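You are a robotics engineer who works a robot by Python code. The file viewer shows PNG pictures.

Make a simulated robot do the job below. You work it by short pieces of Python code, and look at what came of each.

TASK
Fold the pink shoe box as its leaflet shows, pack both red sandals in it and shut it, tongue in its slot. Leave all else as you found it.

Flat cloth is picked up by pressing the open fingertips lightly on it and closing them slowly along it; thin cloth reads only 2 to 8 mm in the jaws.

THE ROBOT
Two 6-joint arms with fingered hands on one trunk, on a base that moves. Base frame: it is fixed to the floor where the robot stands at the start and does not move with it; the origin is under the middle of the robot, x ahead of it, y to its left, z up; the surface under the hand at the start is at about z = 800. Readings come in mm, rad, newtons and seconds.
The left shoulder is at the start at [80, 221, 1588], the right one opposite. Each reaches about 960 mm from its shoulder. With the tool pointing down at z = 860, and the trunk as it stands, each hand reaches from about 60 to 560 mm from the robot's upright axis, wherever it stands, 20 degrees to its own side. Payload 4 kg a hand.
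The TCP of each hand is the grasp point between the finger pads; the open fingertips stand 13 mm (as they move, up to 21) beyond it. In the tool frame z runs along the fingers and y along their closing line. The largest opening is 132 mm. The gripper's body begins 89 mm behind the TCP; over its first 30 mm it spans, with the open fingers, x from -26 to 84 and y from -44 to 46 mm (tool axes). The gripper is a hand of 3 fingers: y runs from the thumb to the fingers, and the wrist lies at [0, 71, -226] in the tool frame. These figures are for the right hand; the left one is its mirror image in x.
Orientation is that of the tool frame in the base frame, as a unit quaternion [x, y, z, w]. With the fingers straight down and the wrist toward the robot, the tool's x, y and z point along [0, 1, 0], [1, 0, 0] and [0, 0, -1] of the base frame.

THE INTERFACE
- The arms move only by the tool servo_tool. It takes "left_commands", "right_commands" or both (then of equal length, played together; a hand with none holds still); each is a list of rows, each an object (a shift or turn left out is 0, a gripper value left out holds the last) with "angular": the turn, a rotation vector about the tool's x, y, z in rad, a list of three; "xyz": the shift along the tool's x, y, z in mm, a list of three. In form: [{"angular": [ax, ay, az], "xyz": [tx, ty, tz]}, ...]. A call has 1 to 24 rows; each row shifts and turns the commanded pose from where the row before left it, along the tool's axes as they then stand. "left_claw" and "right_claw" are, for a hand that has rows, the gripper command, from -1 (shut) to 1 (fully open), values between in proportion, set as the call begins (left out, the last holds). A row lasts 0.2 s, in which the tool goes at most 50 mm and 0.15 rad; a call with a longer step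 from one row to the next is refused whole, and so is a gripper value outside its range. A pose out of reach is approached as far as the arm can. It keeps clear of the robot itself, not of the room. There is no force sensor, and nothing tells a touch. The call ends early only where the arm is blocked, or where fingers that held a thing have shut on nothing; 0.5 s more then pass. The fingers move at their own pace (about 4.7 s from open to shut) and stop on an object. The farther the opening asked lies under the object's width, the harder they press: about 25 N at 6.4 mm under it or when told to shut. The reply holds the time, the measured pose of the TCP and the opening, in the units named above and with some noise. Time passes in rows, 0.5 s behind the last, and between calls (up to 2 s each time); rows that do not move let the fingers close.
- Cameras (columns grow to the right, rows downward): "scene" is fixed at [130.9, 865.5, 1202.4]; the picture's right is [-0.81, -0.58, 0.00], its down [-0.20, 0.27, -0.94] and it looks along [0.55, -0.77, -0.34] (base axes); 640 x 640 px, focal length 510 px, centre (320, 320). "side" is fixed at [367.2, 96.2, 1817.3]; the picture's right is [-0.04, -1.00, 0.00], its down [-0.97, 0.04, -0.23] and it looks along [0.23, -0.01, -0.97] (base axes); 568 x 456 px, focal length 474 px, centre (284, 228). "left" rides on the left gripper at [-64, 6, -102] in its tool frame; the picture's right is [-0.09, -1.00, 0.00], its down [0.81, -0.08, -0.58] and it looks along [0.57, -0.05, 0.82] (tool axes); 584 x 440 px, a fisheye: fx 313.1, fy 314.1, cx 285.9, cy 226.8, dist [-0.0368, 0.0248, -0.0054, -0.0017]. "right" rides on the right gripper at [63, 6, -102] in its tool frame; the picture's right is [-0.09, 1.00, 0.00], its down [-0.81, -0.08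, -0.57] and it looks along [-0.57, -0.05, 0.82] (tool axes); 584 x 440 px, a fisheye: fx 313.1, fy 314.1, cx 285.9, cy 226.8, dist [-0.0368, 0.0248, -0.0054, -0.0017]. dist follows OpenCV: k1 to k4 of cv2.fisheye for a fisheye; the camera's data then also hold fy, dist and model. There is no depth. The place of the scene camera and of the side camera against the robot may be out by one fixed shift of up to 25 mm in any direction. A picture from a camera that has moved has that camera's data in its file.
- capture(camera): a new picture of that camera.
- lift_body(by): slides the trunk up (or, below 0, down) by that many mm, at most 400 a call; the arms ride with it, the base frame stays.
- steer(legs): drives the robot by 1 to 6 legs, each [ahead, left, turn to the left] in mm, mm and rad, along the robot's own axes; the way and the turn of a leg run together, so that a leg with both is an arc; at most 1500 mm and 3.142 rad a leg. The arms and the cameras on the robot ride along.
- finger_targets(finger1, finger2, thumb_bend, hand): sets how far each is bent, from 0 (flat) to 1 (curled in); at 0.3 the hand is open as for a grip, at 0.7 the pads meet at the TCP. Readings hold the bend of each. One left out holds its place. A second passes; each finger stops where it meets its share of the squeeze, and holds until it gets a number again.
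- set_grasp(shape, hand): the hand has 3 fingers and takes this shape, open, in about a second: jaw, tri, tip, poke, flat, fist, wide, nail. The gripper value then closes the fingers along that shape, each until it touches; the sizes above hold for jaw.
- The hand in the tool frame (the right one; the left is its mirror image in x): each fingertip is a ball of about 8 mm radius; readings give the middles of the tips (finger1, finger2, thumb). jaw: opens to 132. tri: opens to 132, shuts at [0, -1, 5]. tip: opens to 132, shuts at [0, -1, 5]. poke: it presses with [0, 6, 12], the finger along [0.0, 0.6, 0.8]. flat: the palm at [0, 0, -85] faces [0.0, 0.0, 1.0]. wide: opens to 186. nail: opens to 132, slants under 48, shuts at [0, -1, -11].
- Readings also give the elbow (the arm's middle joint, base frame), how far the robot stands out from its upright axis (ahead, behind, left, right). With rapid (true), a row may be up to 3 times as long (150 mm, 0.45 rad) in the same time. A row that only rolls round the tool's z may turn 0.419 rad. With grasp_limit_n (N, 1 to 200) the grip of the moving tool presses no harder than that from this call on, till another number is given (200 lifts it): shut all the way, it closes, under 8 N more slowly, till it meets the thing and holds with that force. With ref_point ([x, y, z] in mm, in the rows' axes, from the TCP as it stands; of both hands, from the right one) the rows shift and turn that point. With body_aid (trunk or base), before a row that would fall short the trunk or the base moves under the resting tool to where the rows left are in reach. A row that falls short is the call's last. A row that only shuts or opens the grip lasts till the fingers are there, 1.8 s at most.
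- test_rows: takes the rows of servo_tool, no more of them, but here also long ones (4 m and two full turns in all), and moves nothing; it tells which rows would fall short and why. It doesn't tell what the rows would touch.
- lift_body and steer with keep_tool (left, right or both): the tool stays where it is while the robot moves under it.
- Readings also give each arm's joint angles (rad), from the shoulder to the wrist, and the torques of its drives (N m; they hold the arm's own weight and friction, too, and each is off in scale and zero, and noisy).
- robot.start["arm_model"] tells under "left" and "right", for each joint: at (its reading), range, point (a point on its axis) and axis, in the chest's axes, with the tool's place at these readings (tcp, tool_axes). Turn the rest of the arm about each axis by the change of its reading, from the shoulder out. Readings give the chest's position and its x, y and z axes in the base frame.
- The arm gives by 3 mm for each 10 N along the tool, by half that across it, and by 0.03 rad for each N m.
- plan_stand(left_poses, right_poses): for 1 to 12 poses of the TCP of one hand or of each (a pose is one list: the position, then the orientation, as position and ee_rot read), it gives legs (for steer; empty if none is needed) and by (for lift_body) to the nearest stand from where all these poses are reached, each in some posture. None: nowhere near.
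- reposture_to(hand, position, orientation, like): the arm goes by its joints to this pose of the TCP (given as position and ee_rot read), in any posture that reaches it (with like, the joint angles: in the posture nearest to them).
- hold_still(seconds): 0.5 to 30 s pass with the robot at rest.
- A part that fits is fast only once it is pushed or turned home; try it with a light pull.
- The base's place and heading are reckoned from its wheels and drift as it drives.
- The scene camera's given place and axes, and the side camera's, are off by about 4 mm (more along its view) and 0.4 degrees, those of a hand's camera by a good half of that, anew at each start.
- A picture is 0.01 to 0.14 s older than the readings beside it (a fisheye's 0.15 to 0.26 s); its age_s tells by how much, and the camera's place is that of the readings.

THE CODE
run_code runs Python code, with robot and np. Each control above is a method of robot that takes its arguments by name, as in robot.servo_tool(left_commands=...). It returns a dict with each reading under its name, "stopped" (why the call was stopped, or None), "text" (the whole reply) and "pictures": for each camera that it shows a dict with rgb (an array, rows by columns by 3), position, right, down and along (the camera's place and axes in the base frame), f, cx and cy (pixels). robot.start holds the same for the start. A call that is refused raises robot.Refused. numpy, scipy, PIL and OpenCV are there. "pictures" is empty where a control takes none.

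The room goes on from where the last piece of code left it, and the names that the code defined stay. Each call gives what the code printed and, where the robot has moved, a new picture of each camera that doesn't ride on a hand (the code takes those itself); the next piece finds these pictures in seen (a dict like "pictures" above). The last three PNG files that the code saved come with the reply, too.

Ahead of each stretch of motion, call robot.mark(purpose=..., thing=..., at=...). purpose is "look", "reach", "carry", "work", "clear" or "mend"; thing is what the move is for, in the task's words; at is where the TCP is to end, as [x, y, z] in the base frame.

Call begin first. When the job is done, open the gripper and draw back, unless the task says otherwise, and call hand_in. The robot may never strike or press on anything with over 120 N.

Request:
begin()

```text
The code runs in /workdir/runs/start0.
time: 0.0
left_position: [548.6, 140.9, 923.7]
left_ee_rot: [0.707, 0.707, 0.0, 0.0]
left_grip_width: 131.6
left_shape: jaw
left_bend: [0.3, 0.3, 0.3]
left_fingertips: [[-11.6, 73.9, 5.1], [12.1, 73.3, 4.9], [-0.1, -74.4, 4.4]]
left_joint angles: [-0.147, 0.543, 0.0, 0.73, 0.101, -1.962, 0.152]
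left_joint torques: [0.41, 16.07, -0.28, 4.99, 0.18, -0.48, -0.09]
left_elbow: [303.8, 187.6, 1286.1]
right_position: [487.6, -289.6, 899.3]
right_ee_rot: [0.706, 0.708, 0.0, 0.0]
right_grip_width: 131.9
right_shape: jaw
right_bend: [0.3, 0.3, 0.3]
right_fingertips: [[11.7, 73.8, 5.0], [-12.2, 74.2, 4.5], [0.3, -74.8, 3.9]]
right_joint angles: [0.141, 0.33, 0.0, 0.997, -0.101, -2.014, -0.154]
right_joint torques: [-1.08, 18.97, -0.51, 6.21, 0.03, -0.69, -0.1]
right_elbow: [236.5, -246.2, 1245.8]
trunk travel left (down, up): [-840.0, 0.0]
robot x, y, heading: [-1.6, 0.3, -0.002]
stands out: [679.0, 290.0, 302.0, 334.0]
chest position: [6.0, -0.8, 1587.5]
chest axes: [[1.0, 0.0, -0.0029], [0.0, 1.0, 0.0004], [0.0029, -0.0004, 1.0]]
at 0 s; pictures: scene, side
```

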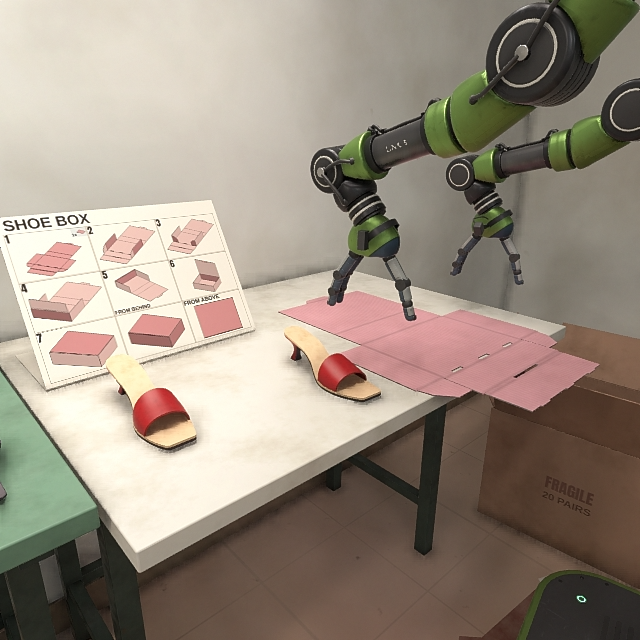

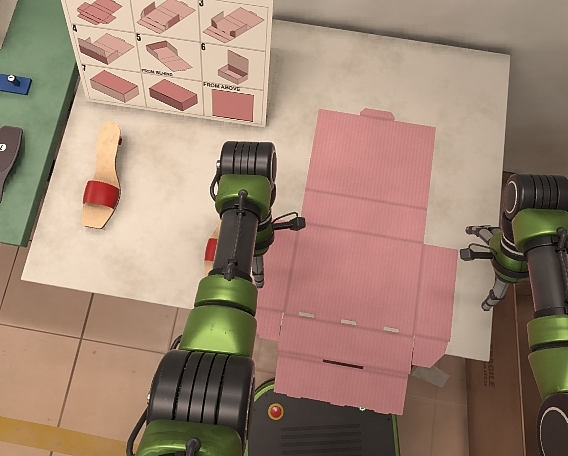

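```python
from PIL import Image
import json
print(robot.start.keys())
print(json.dumps(robot.start['arm_model']))
P={}
for c in ['scene','side','left','right']:
    r=robot.capture(camera=c)
    P[c]=r['pictures'][c]
    print(c,{k:v for k,v in P[c].items() if k!='rgb'})
    Image.fromarray(P[c]['rgb']).save(f'{c}0.png')
def crop(p,box,s,name):
    im=Image.fromarray(p['rgb'] if isinstance(p,dict) else p).crop(box)
    im=im.resize((im.width*s,im.height*s),Image.LANCZOS); im.save(name)
crop(P['scene'],(0,190,270,400),5,'a.png')
crop(P['side'],(60,0,280,135),6,'b.png')
```

```text
dict_keys(['stopped', 'text', 'time', 'left_position', 'left_ee_rot', 'left_grip_width', 'left_shape', 'left_bend', 'left_fingertips', 'left_joint angles', 'left_joint torques', 'left_elbow', 'right_position', 'right_ee_rot', 'right_grip_width', 'right_shape', 'right_bend', 'right_fingertips', 'right_joint angles', 'right_joint torques', 'right_elbow', 'trunk travel left (down, up)', 'robot x, y, heading', 'stands out', 'chest position', 'chest axes', 'pictures', 'arm_model'])
{"left": {"at": [-0.14608, 0.54332, 0.0, 0.7299, 0.10088, -1.96245, 0.15132], "range": [[-1.8675, 1.8675], [-1.15192, 2.16421], [0.0, 0.0], [0.03491, 2.56563], [-2.86234, 2.86234], [-2.00713, 2.00713], [-3.00197, 3.00197]], "point": [[75.0, 221.5, 103.9], [75.3, 221.4, 0.3], [133.2, 212.9, -95.9], [300.2, 188.4, -300.4], [392.9, 174.7, -368.5], [613.1, 142.4, -436.0], [568.3, 142.4, -489.9]], "axis": [[-0.0029, 0.0004, 1.0], [-0.1455, -0.9894, -0.0001], [0.0, 0.0, 0.0], [-0.1455, -0.9894, -0.0001], [-0.9467, 0.1392, 0.2903], [-0.1158, -0.9886, 0.0964], [0.639, 0.0001, 0.7692]], "slides": [false, false, false, false, false, false, false], "tcp": [543.4, 142.4, -662.0], "tool_axes": [[-0.0002, 1.0, 0.0], [1.0, 0.0002, 0.0049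], [0.0049, 0.0, -1.0]]}, "right": {"at": [0.14224, 0.32987, 0.0, 0.99623, -0.10088, -2.01498, -0.15272], "range": [[-1.8675, 1.8675], [-1.15192, 2.16421], [0.0, 0.0], [0.03491, 2.56563], [-2.86234, 2.86234], [-2.00713, 2.00713], [-3.00197, 3.00197]], "point": [[75.0, -220.2, 104.1], [75.3, -220.2, 0.4], [111.7, -225.4, -105.9], [232.1, -242.7, -341.6], [328.3, -256.4, -404.6], [551.8, -288.4, -460.3], [507.1, -288.5, -514.2]], "axis": [[0.0029, -0.0004, -1.0], [-0.1418, -0.9899, 0.0], [0.0, 0.0, 0.0], [-0.1418, -0.9899, 0.0], [0.9611, -0.1376, -0.2395], [-0.1172, -0.9883, 0.0978], [-0.6388, -0.0004, -0.7694]], "slides": [false, false, false, false, false, false, false], "tcp": [482.3, -288.6, -686.3], "tool_axes": [[0.0001, 1.0, -0.0005], [1.0, -0.0001, 0.0052], [0.0052, -0.0005, -1.0]]}}
scene {'position': array([ 130.9,  865.5, 1202.4]), 'right': array([-0.8139, -0.581 ,  0.    ]), 'down': array([-0.1957,  0.2742, -0.9415]), 'along': array([ 0.547 , -0.7663, -0.3369]), 'f': 509.7, 'cx': 320.0, 'cy': 320.0, 'age_s': 0.039}
side {'position': array([ 367.2,   96.2, 1817.3]), 'right': array([-0.0438, -0.999 ,  0.    ]), 'down': array([-0.9715,  0.0425, -0.233 ]), 'along': array([ 0.2328, -0.0102, -0.9725]), 'f': 474.0, 'cx': 284.0, 'cy': 228.0, 'age_s': 0.017}
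left {'position': array([ 554.8,   78.5, 1023.3]), 'right': array([-9.958e-01, -9.180e-02,  8.000e-04]), 'down': array([-0.0747,  0.815 ,  0.5746]), 'along': array([-0.0534,  0.5722, -0.8184]), 'f': 313.1, 'cx': 285.9, 'cy': 226.8, 'fy': 314.1, 'dist': array([-0.0368,  0.0248, -0.0054, -0.0017]), 'model': 'fisheye', 'age_s': 0.214}
right {'position': array([ 492.6, -225.4,  999.9]), 'right': array([ 9.956e-01, -9.400e-02, -2.000e-04]), 'down': array([-0.0768, -0.8151,  0.5743]), 'along': array([-0.0542, -0.5717, -0.8187]), 'f': 313.1, 'cx': 285.9, 'cy': 226.8, 'fy': 314.1, 'dist': array([-0.0368,  0.0248, -0.0054, -0.0017]), 'model': 'fisheye', 'age_s': 0.233}
at 0 s; pictures: right0.png, a.png, b.png
```

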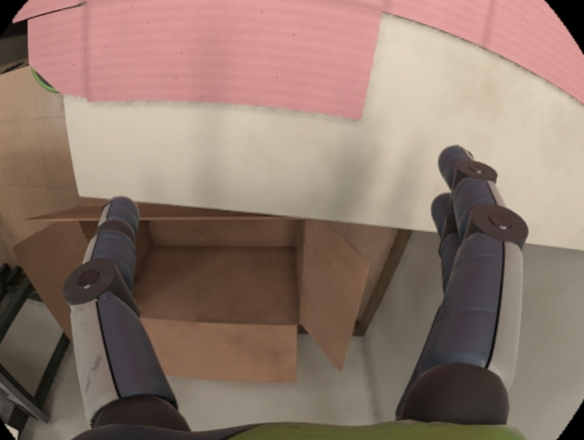

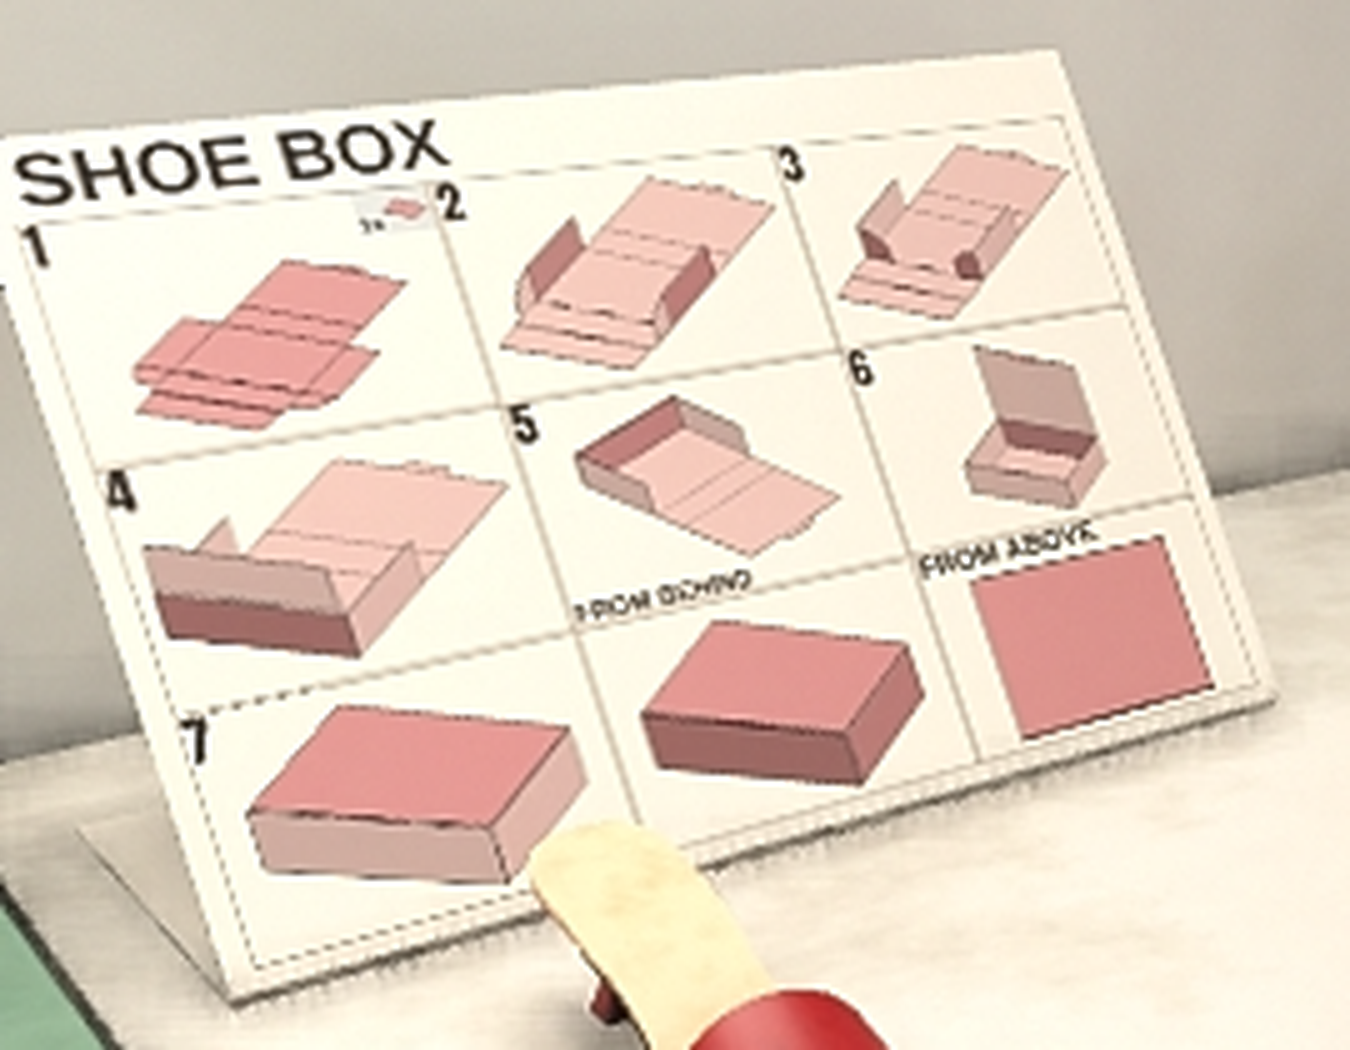

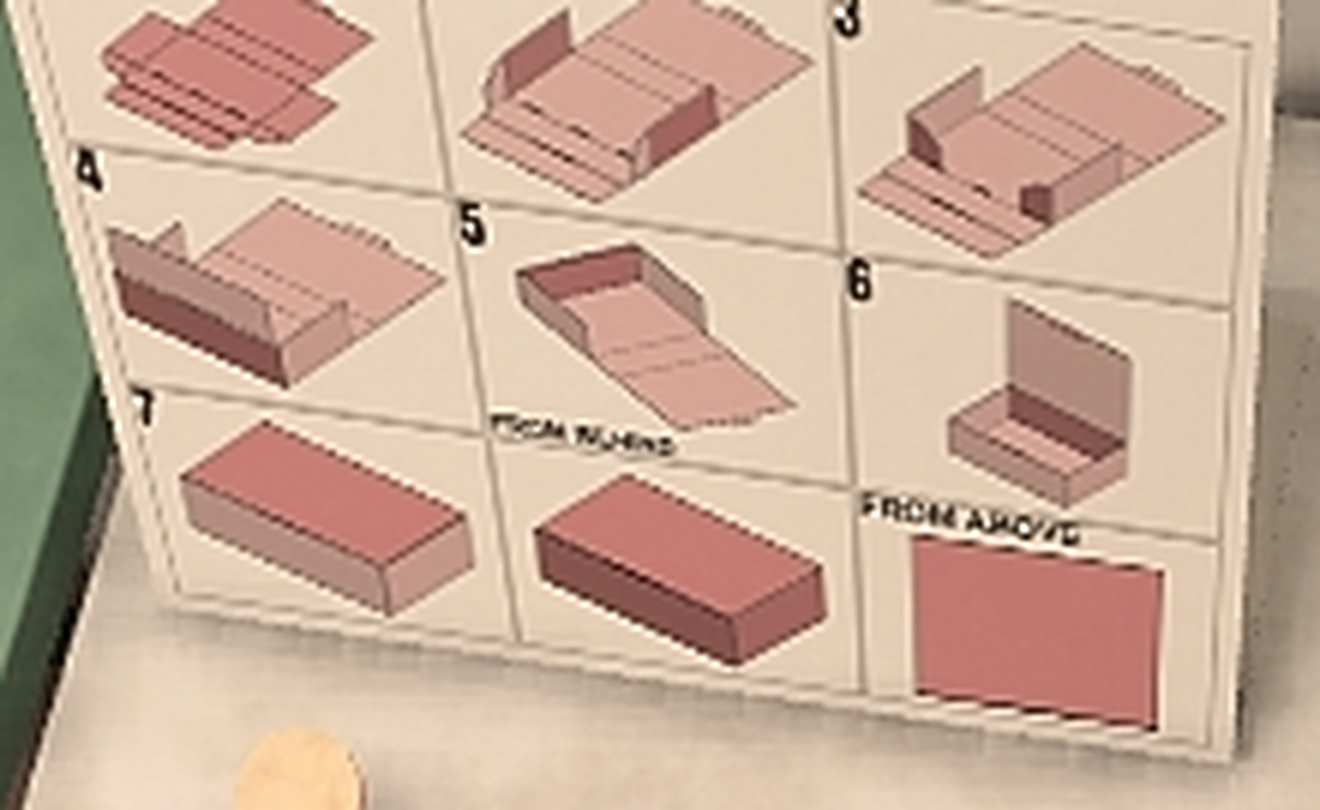

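```python
def avg(c,n=6):
    a=[]
    for i in range(n):
        p=robot.capture(camera=c)['pictures'][c]; a.append(p['rgb'].astype(float))
    p=dict(p); p['rgb']=np.mean(a,0).round().astype(np.uint8); return p
for c in ['scene','side','left','right']: P[c]=avg(c)
crop(P['scene'],(265,270,615,430),4,'a.png')
crop(P['side'],(230,90,490,430),4,'b.png')
crop(P['left'],(0,0,584,440),2,'c.png')
```

```text
at 0 s; pictures: a.png, b.png, c.png
```

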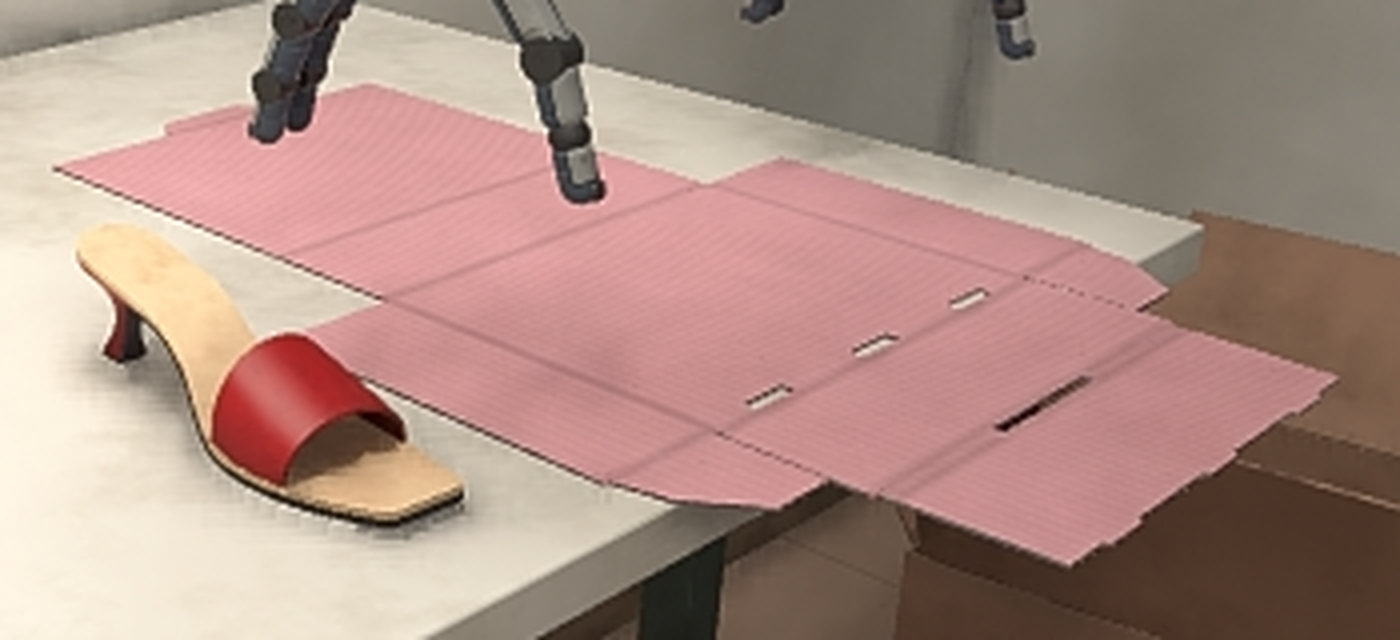

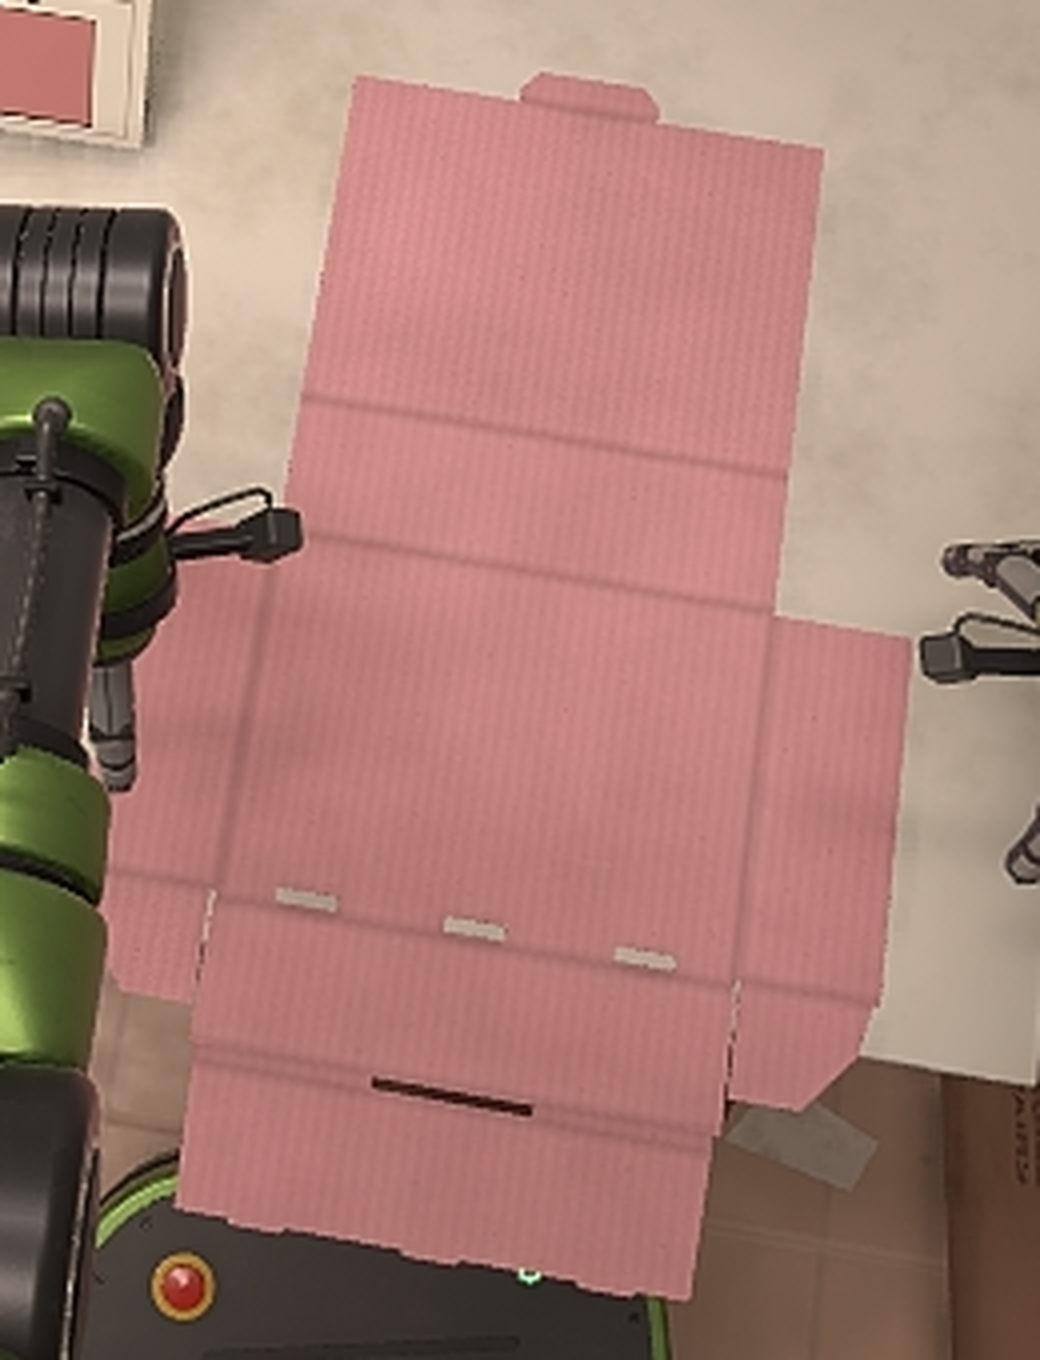

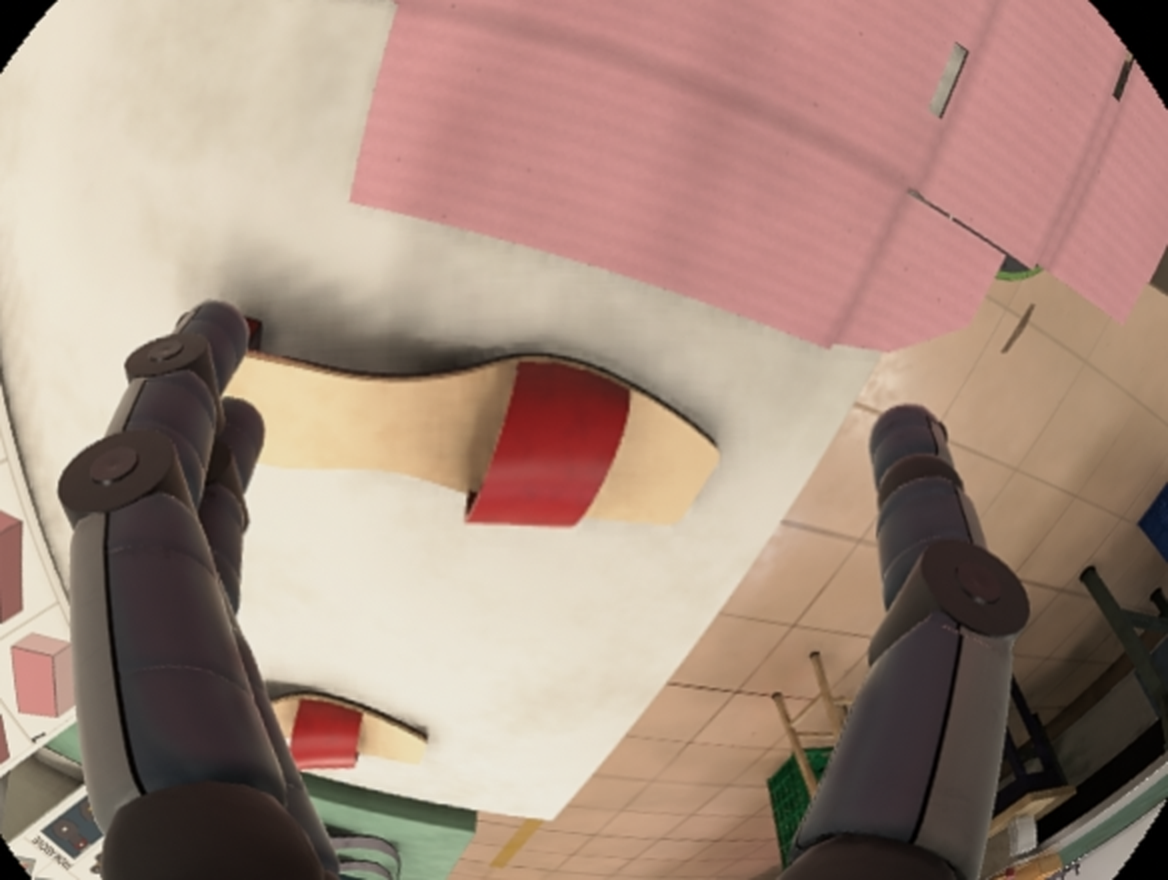

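```python
import cv2
from scipy.spatial.transform import Rotation as Rot
np.set_printoptions(precision=1,suppress=True,linewidth=160)
def ray(p,u,v):
    if p.get('model')=='fisheye':
        x=(u-p['cx'])/p['f']; y=(v-p['cy'])/p['fy']
        td=np.hypot(x,y); th=td; k=p['dist']
        for i in range(30):
            th=td/(1+k[0]*th**2+k[1]*th**4+k[2]*th**6+k[3]*th**8)
        s=np.sin(th)/max(td,1e-9)
        d=p['right']*x*s+p['down']*y*s+p['along']*np.cos(th)
    else:
        d=p['right']*(u-p['cx'])/p['f']+p['down']*(v-p['cy'])/p['f']+p['along']
    return np.array(p['position'],float),d/np.linalg.norm(d)
def onz(p,u,v,z):
    o,d=ray(p,u,v); return o+d*(z-o[2])/d[2]
def proj(p,X):
    X=np.asarray(X,float)-p['position']
    x=X@p['right'];y=X@p['down'];z=X@p['along']
    if p.get('model')=='fisheye':
        r=np.hypot(x,y); th=np.arctan2(r,z); k=p['dist']
        td=th*(1+k[0]*th**2+k[1]*th**4+k[2]*th**6+k[3]*th**8)
        return np.stack([p['cx']+p['f']*td*x/np.maximum(r,1e-9),p['cy']+p['fy']*td*y/np.maximum(r,1e-9)],-1)
    return np.stack([p['cx']+p['f']*x/z,p['cy']+p['f']*y/z],-1)
def tri(*obs):
    A=np.zeros((3,3));b=np.zeros(3);L=[]
    for p,u,v in obs:
        o,d=ray(p,u,v);M=np.eye(3)-np.outer(d,d);A+=M;b+=M@o;L.append((M,o))
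    X=np.linalg.solve(A,b);return X,[round(float(np.linalg.norm(M@(X-o))),1) for M,o in L]
def sd(u,v): return (P['side'],230+u/4-.5,90+v/4-.5)
def sc(u,v): return (P['scene'],265+u/4-.5,270+v/4-.5)
def lf(u,v): return (P['left'],u/2-.5,v/2-.5)
pts={'lidL':(sd(356,75),sc(53,167)),'lidR':(sd(824,150),sc(370,84)),'sideR_back':(sd(911,638),sc(783,157)),'backR':(sd(776,614),sc(712,184)),
'slotL':(sd(306,899),sc(769,397)),'slotM':(sd(474,929),sc(875,346)),'slotR':(sd(645,958),sc(968,299)),'inL':(sd(176,1206),sc(1071,567)),'inR':(sd(690,1300),sc(1339,377)),
'frontL':(sd(213,890),sc(717,433)),'frontR':(sd(737,983),sc(1025,277)),'earR':(sd(802,1110),sc(1169,291)),'tslotL':(sd(372,1083),sc(999,430)),'tslotR':(sd(532,1111),sc(1089,378))}
for k,(a,b) in pts.items(): print(k,tri(a,b),onz(*a,802),onz(*b,802))
print('left cam')
for k,uv in {'sideL_back':(351,202),'sideL_front':(832,347),'frontL':(910,190),'slotL':(949,80),'inL':(1122,324),'earL1':(968,325),'earL2':(1003,256)}.items(): print(k,onz(*lf(*uv),802))
for k,uv in {'sideR_back':(362,119),'backR':(382,13),'sideR_front':(87,100),'frontR':(86,3),'earR':(29,64)}.items(): print(k,onz(P['right'],*uv,802))
def ortho(p,x0,x1,y0,y1,z,s=2):
    xs=np.arange(x1,x0,-1/s);ys=np.arange(y1,y0,-1/s)
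    X,Y=np.meshgrid(xs,ys,indexing='ij')
    uv=proj(p,np.stack([X,Y,np.full_like(X,z)],-1)).astype(np.float32)
    return cv2.remap(p['rgb'],uv[...,0],uv[...,1],cv2.INTER_CUBIC)
Image.fromarray(ortho(P['side'],150,1000,-350,700,802,1.4)).save('a.png')
crop(P['right'],(0,0,584,440),2,'c.png')
```

```text
lidL (array([883.8,  -8.7, 815.1]), [4.7, 4.7]) [895.1  -7.9 802. ] [902.2 -36.9 802. ]
lidR (array([ 826.3, -274.1,  812.4]), [4.6, 4.6]) [ 835.7 -276.3  802. ] [ 838.7 -303.3  802. ]
sideR_back (array([ 540.7, -287.5,  811.1]), [4.6, 4.6]) [ 546.7 -289.6  802. ] [ 545.5 -315.3  802. ]
backR (array([ 556.8, -216.4,  810.8]), [4.9, 4.9]) [ 563.2 -217.6  802. ] [ 561.2 -241.4  802. ]
slotL (array([417.6,  46.8, 811.9]), [3.3, 3.3]) [421.2  47.3 802. ] [421.5  25.3 802. ]
slotM (array([398.5, -39.8, 810.6]), [3.1, 3.1]) [401.8 -40.  802. ] [401.4 -60.6 802. ]
slotR (array([ 380.3, -127.4,  809.6]), [2.7, 2.7]) [ 383.  -128.4  802. ] [ 382.5 -147.7  802. ]
inL (array([268.2, 121. , 809.4]), [3.0, 3.0]) [270.4 121.8 802. ] [268.  105.7 802. ]
inR (array([ 212.7, -133.9,  808.4]), [2.5, 2.5]) [ 214.2 -134.9  802. ] [ 211.7 -151.6  802. ]
frontL (array([423.3,  94.8, 811.8]), [4.3, 4.3]) [428.   96.2 802. ] [426.3  74.5 802. ]
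frontR (array([ 365.3, -173.8,  809.9]), [3.0, 3.0]) [ 368.2 -175.2  802. ] [ 367.2 -196.1  802. ]
earR (array([ 300.8, -200.5,  808.4]), [2.9, 2.9]) [ 303.2 -201.8  802. ] [ 300.8 -219.4  802. ]
tslotL (array([324. ,  18.4, 810.5]), [2.8, 2.8]) [326.3  18.4 802. ] [325.5  -1.1 802. ]
tslotR (array([306.4, -62.4, 809.8]), [2.9, 2.9]) [308.8 -62.9 802. ] [307.1 -82.1 802. ]
left cam
sideL_back [631.9 128.1 802. ]
sideL_front [438.7 169.5 802. ]
frontL [422.2  97.6 802. ]
slotL [415.   49.1 802. ]
inL [265.1 125.4 802. ]
earL1 [373.1 148.  802. ]
earL2 [365.9 112.9 802. ]
sideR_back [ 537.4 -282.4  802. ]
backR [ 552.7 -211.2  802. ]
sideR_front [ 347.  -239.1  802. ]
frontR [ 362.9 -168.6  802. ]
earR [ 296.7 -192.9  802. ]
at 0 s; pictures: a.png, c.png
```

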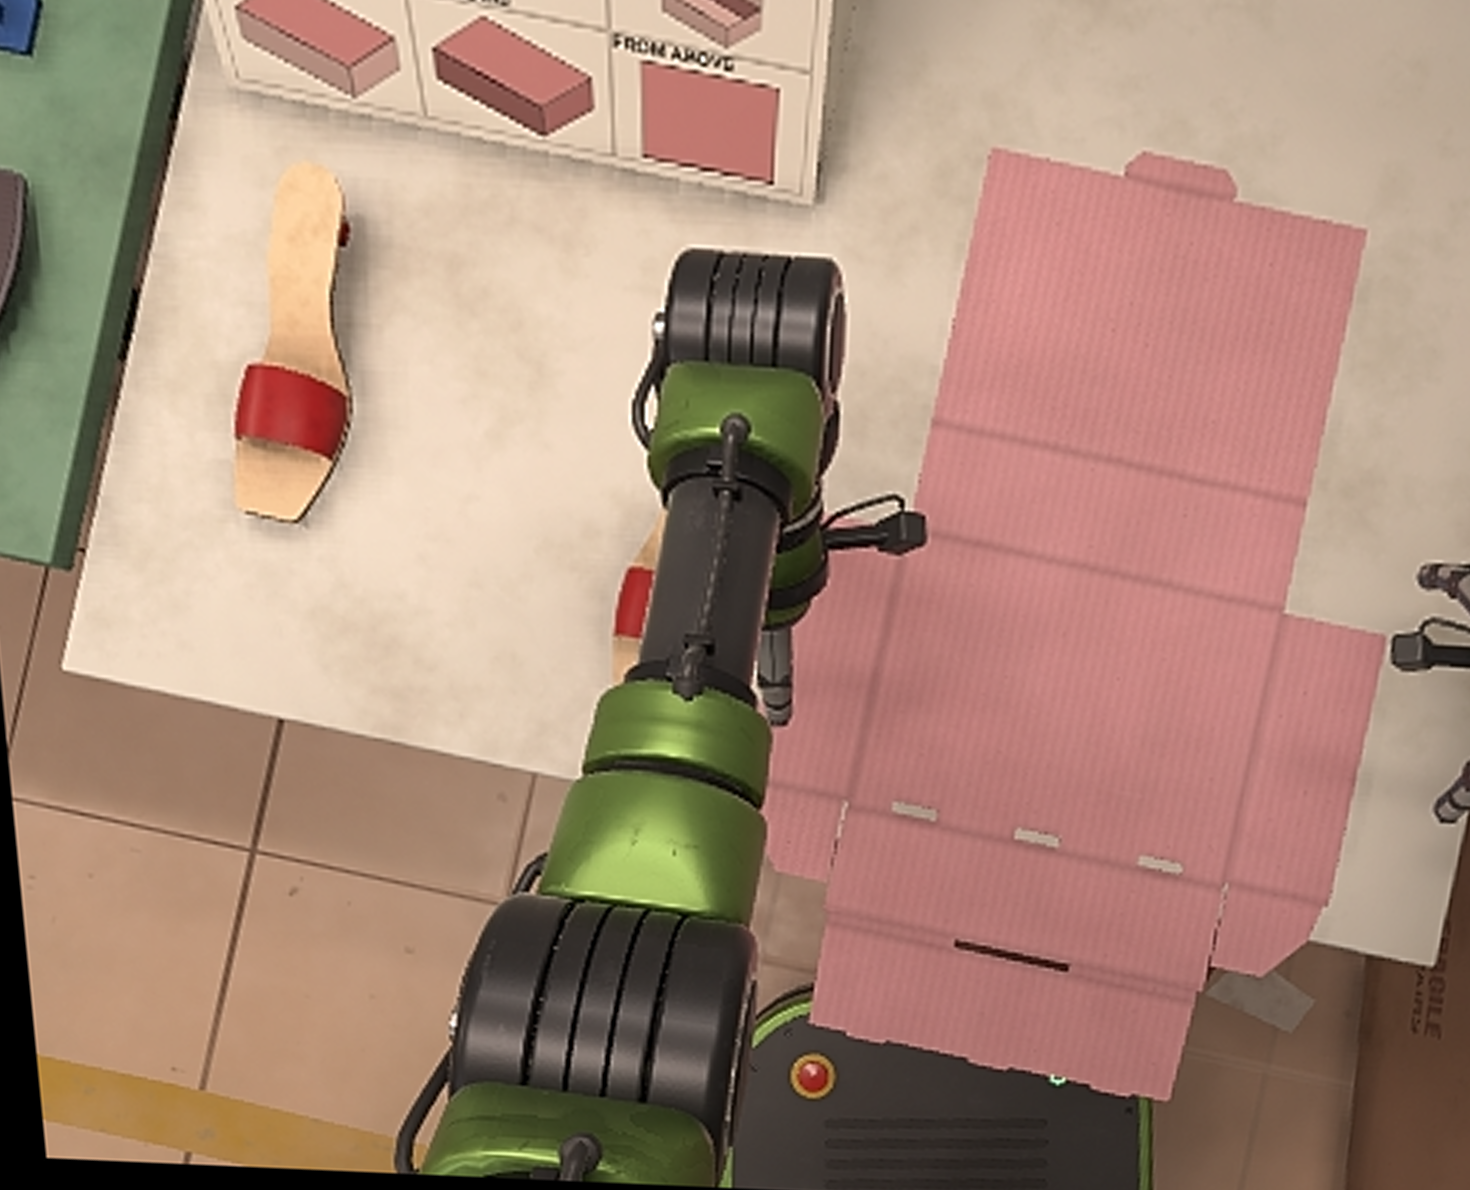

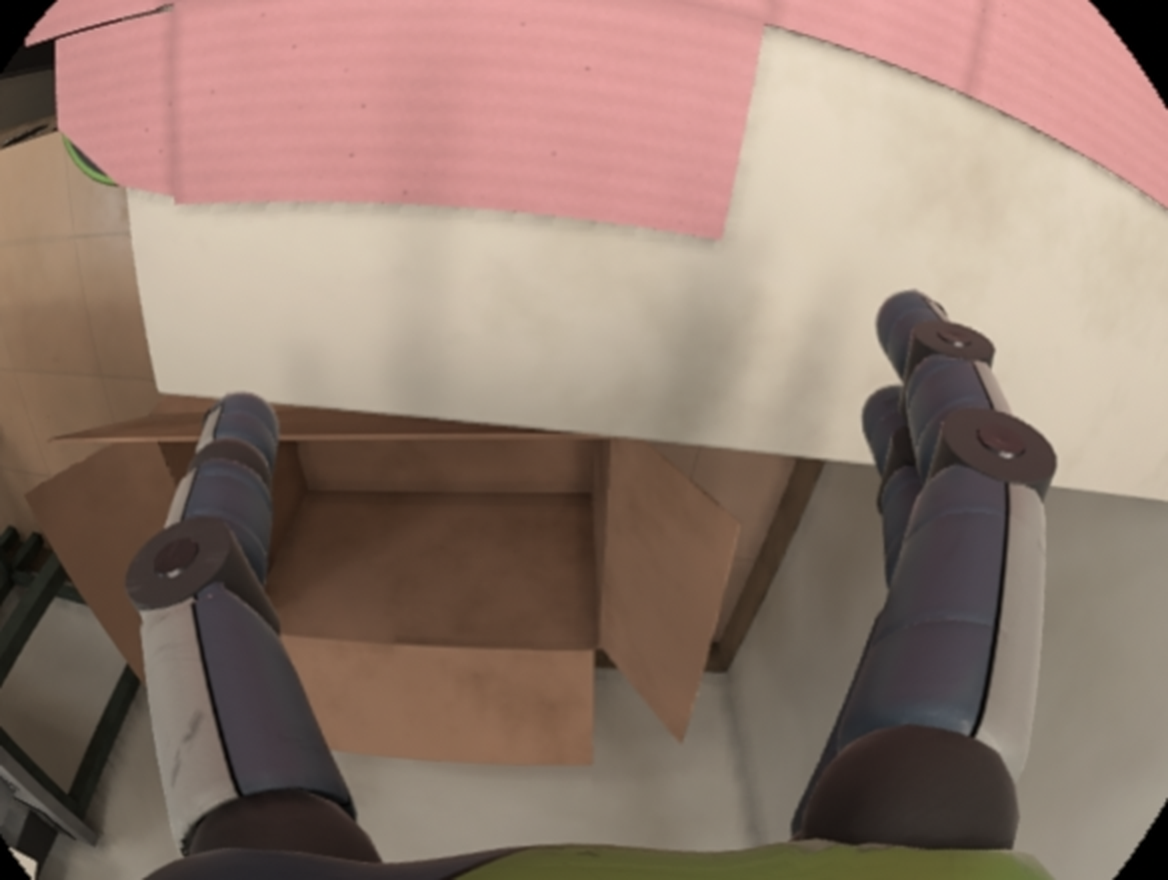

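```python
from PIL import ImageDraw
S=robot.start
def pose(r,h): return np.array(r[h+'_position'],float),Rot.from_quat(r[h+'_ee_rot']).as_matrix()
def tips(r,h):
    p,R=pose(r,h); return p+np.array(r[h+'_fingertips'])@R.T
def show(p,box,s,name,pts=(),lines=(),grid=0):
    im=Image.fromarray(p['rgb']).crop(box); im=im.resize((int(im.width*s),int(im.height*s)),Image.LANCZOS)
    d=ImageDraw.Draw(im)
    f=lambda X:tuple((proj(p,X)+.5-np.array(box[:2]))*s)
    for X in pts:
        u,v=f(X); d.ellipse([u-3,v-3,u+3,v+3],outline=(0,255,255))
    for L in lines:
        L=np.array(L); Q=[]
        for a,b in zip(L[:-1],L[1:]):
            for t in np.linspace(0,1,12): Q.append(f(a+(b-a)*t))
        d.line(Q,fill=(0,90,255),width=1)
    im.save(name)
T=list(tips(S,'left'))+list(tips(S,'right'))+[P['left']['position'],P['right']['position']]
show(P['scene'],(300,130,550,340),6,'a.png',T)
show(P['side'],(440,160,568,330),7,'b.png',T)
show(P['side'],(200,130,328,300),7,'c.png',T)
print(np.array(T))
```

```text
[[ 622.5  129.3  918.6]
 [ 621.9  153.   918.8]
 [ 474.2  140.8  919.3]
 [ 561.4 -277.7  894.3]
 [ 561.8 -301.6  894.8]
 [ 412.8 -289.5  895.4]
 [ 554.8   78.5 1023.3]
 [ 492.6 -225.4  999.9]]
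at 0 s; pictures: a.png, b.png, c.png
```

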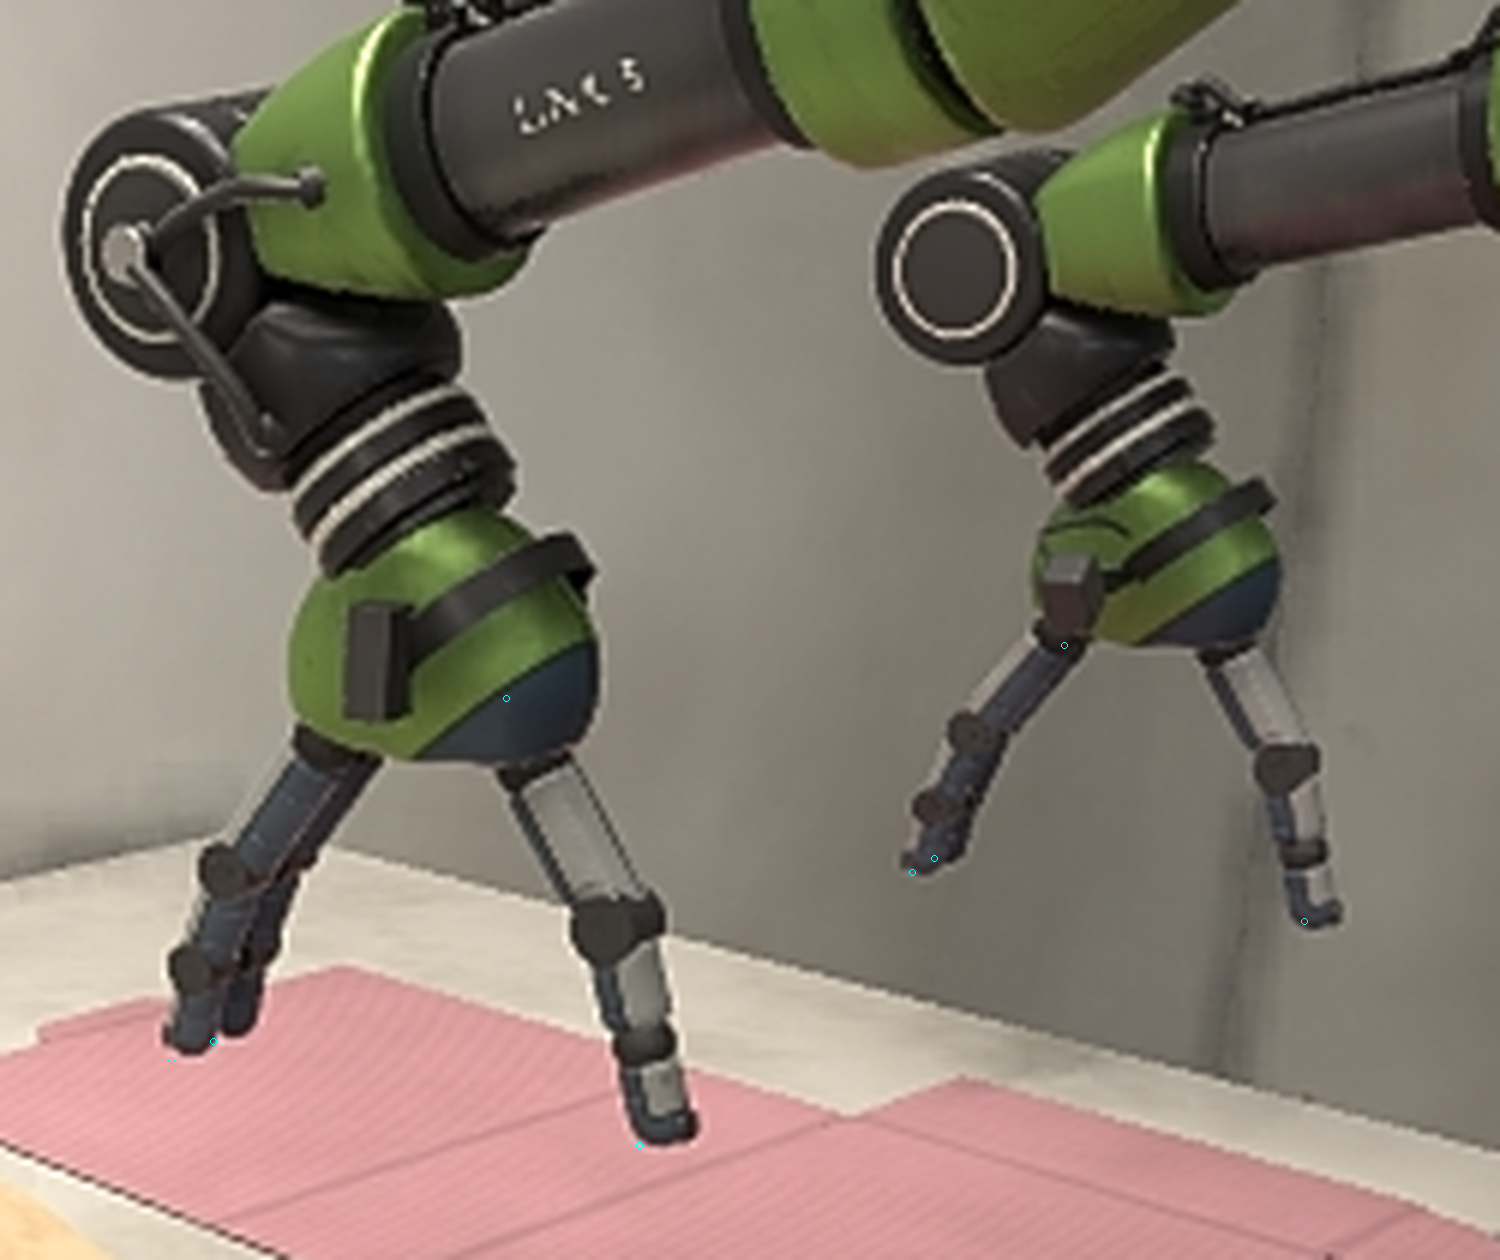

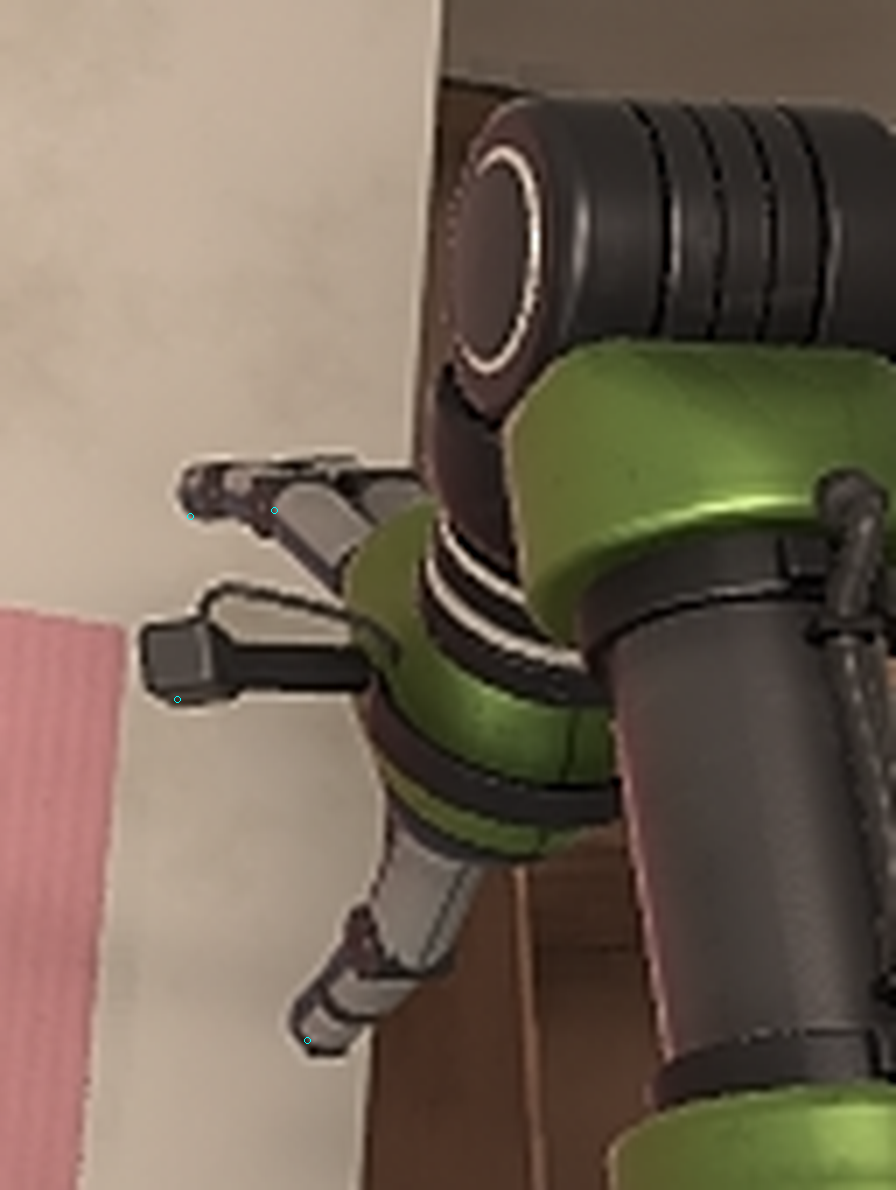

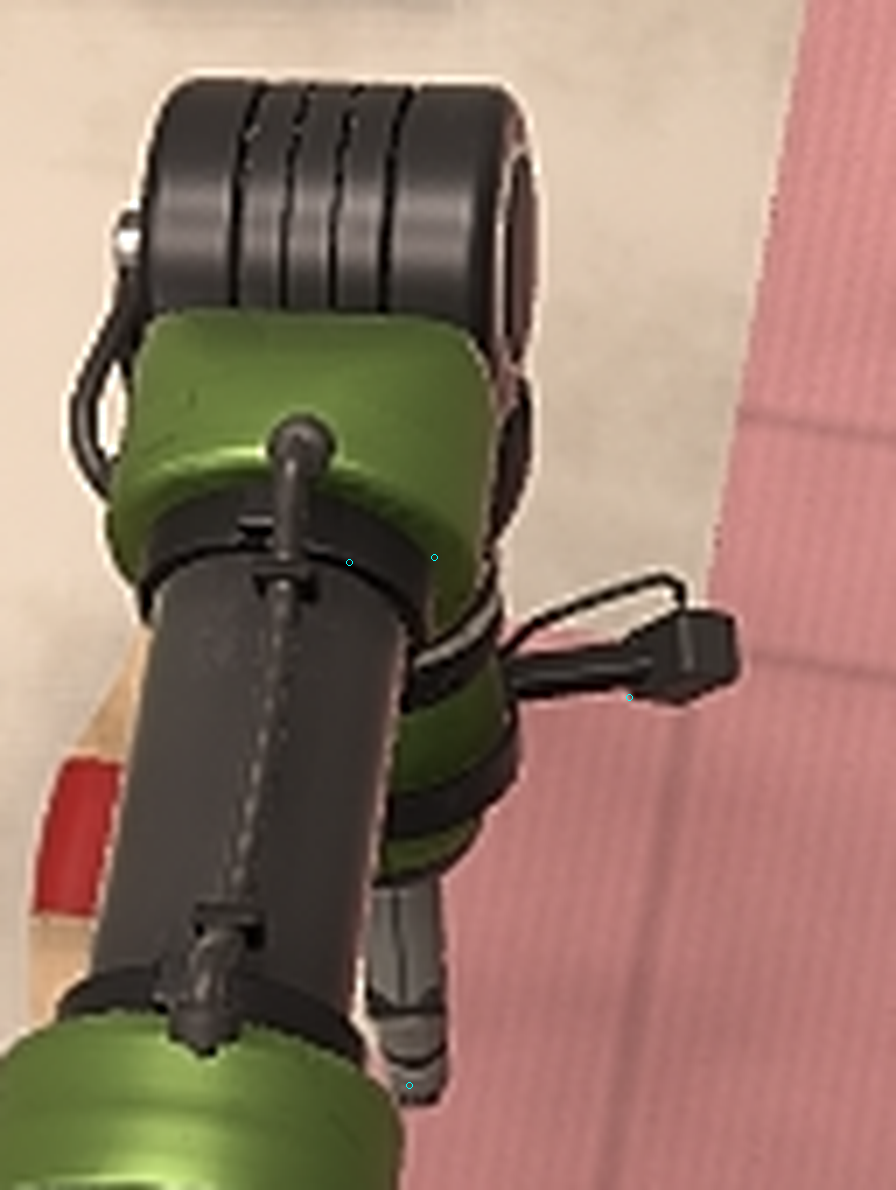

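```python
from scipy.optimize import least_squares
def adj(p,d):
    q=dict(p);R=Rot.from_rotvec(d[3:6]).as_matrix();q['position']=p['position']+d[:3]
    for k in['right','down','along']:q[k]=R@p[k]
    return q
obs=[]
for k,(a,b) in pts.items(): obs+=[(k,'side',a[1],a[2]),(k,'scene',b[1],b[2])]
for k,uv in {'sideL_back':(351,202),'sideL_front':(832,347),'frontL':(910,190),'slotL':(949,80),'inL':(1122,324),'earL1':(968,325),'earL2':(1003,256)}.items(): obs.append((k,'left',uv[0]/2-.5,uv[1]/2-.5))
for k,uv in {'sideR_back':(722,239),'backR':(765,25),'sideR_front':(175,203),'frontR':(172,7),'earR':(58,130)}.items(): obs.append((k,'right',uv[0]/2-.5,uv[1]/2-.5))
for k,uv in {'sideL_front':(607,482),'earL1':(778,509),'earL2':(826,480),'sideR_front':(1083,243)}.items(): obs.append((k,'scene',*sc(*uv)[1:]))
for k,uv in {'sideR_front':(879,1006),'earL1':(121,989),'earL2':(193,1002)}.items(): obs.append((k,'side',*sd(*uv)[1:]))
known=[(T[1],'scene',300+192/6-.5,130+1032/6-.5),(T[0],'scene',300+237/6-.5,130+1015/6-.5),(T[2],'scene',300+658/6-.5,130+1118/6-.5),(T[5],'scene',300+1311/6-.5,130+910/6-.5),(T[3],'scene',300+922/6-.5,130+858/6-.5),
(T[3],'side',440+206/7-.5,160+494/7-.5),(T[5],'side',440+320/7-.5,160+1020/7-.5),(T[2],'side',200+418/7-.5,130+1066/7-.5)]
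names=sorted({o[0] for o in obs});cams=['scene','side','left','right']
x0=np.concatenate([np.zeros(24),[802]]+[onz(P[[o for o in obs if o[0]==n][0][1]],*[o for o in obs if o[0]==n][0][2:],802)[:2] for n in names])
def res(x):
    C={c:adj(P[c],x[6*i:6*i+6]) for i,c in enumerate(cams)};r=[]
    for k,c,u,v in obs:
        j=names.index(k);r+=list((proj(C[c],[x[25+2*j],x[26+2*j],x[24]])-[u,v])/(0.5 if c in('scene','side') else 1.0))
    for X,c,u,v in known: r+=list((proj(C[c],X)-[u,v])/0.7)
    for i,c in enumerate(cams): r+=list(x[6*i:6*i+3]/(12 if i<2 else 1.8))+list(x[6*i+3:6*i+6]/(0.006 if i<2 else 0.004))
    r.append((x[24]-803)/5)
    return np.array(r)
s=least_squares(res,x0,x_scale='jac');x=s.x
print(s.cost,len(s.fun),'z',x[24])
CAL={c:x[6*i:6*i+6] for i,c in enumerate(cams)}
for c in cams: print(c,CAL[c][:3],CAL[c][3:]*1000)
W={n:np.array([x[25+2*j],x[26+2*j],x[24]]) for j,n in enumerate(names)}
d=(W['lidL']+W['lidR'])/2-(W['inL']+W['inR'])/2;yaw=np.arctan2(d[1],d[0]);print(np.degrees(yaw))
O=(W['frontL']+W['frontR'])/2;RB=Rot.from_euler('z',yaw).as_matrix();print(O)
for n in names: print(n,W[n],(W[n]-O)@RB)
C0={c:adj(P[c],CAL[c]) for c in cams}
def orthoB(p,u0,u1,v0,v1,z,s=2,grid=50,O_=None,R_=None):
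    O_=O if O_ is None else O_;R_=RB if R_ is None else R_
    us=np.arange(u1,u0,-1/s);vs=np.arange(v1,v0,-1/s)
    U,V=np.meshgrid(us,vs,indexing='ij')
    X=np.stack([U,V,0*U],-1)@R_.T+[O_[0],O_[1],z]
    uv=proj(p,X).astype(np.float32)
    im=Image.fromarray(cv2.remap(p['rgb'],uv[...,0],uv[...,1],cv2.INTER_CUBIC));dr=ImageDraw.Draw(im)
    for u in np.arange(np.ceil(u0/grid)*grid,u1,grid):
        dr.text((2,(u1-u)*s-5),str(int(u)),fill=(0,0,255))
        for v in np.arange(np.ceil(v0/grid)*grid,v1,grid):
            a,b=(v1-v)*s,(u1-u)*s;dr.line([a-3,b,a+3,b],fill=(0,0,255));dr.line([a,b-3,a,b+3],fill=(0,0,255))
    for v in np.arange(np.ceil(v0/grid)*grid,v1,grid): dr.text(((v1-v)*s-8,2),str(int(v)),fill=(0,0,255))
    return im
orthoB(C0['side'],-190,530,-330,330,x[24],2).save('a.png')
```

```text
16.296083945241417 135 z 803.8173881209113
scene [ 1.1 13.9 -2.7] [-1.8  6.8 -0.3]
side [-1.   1.  -5.8] [ 1.6  4.2 -1.8]
left [-0.4  0.3  0.4] [0.3 1.1 0.3]
right [ 1.2 -1.9  1.7] [-1.  -0.9  2.8]
-12.374118478100762
[392.4 -36.4 803.8]
backR [ 554.3 -212.5  803.8] [ 195.8 -137.4    0. ]
earL1 [373.6 148.2 803.8] [-58.  176.3   0. ]
earL2 [366.2 112.4 803.8] [-57.5 139.8   0. ]
earR [ 297.7 -196.1  803.8] [ -58.3 -176.3    0. ]
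frontL [421.7  97.9 803.8] [ -0.2 137.5   0. ]
frontR [ 363.1 -170.7  803.8] [   0.2 -137.5    0. ]
inL [265.4 125.2 803.8] [-158.7  130.6    0. ]
inR [ 209.4 -130.2  803.8] [-158.7 -130.9    0. ]
lidL [884.5  -5.3 803.8] [474.  135.9   0. ]
lidR [ 825.  -270.7  803.8] [ 472.8 -136.2    0. ]
sideL_back [630.7 128.1 803.8] [197.5 211.7   0. ]
sideL_front [439.1 169.1 803.8] [  1.5 210.7   0. ]
sideR_back [ 538.1 -284.3  803.8] [ 195.5 -210.9    0. ]
sideR_front [ 348.9 -242.3  803.8] [   1.7 -210.4    0. ]
slotL [415.5  49.8 803.8] [ 4.1 89.2  0. ]
slotM [396.2 -36.4 803.8] [3.7 0.8 0. ]
slotR [ 377.6 -123.9  803.8] [  4.3 -88.6   0. ]
tslotL [321.4  21.7 803.8] [-81.8  41.5   0. ]
tslotR [303.5 -59.1 803.8] [-82.  -41.2   0. ]
at 0 s; pictures: a.png
```

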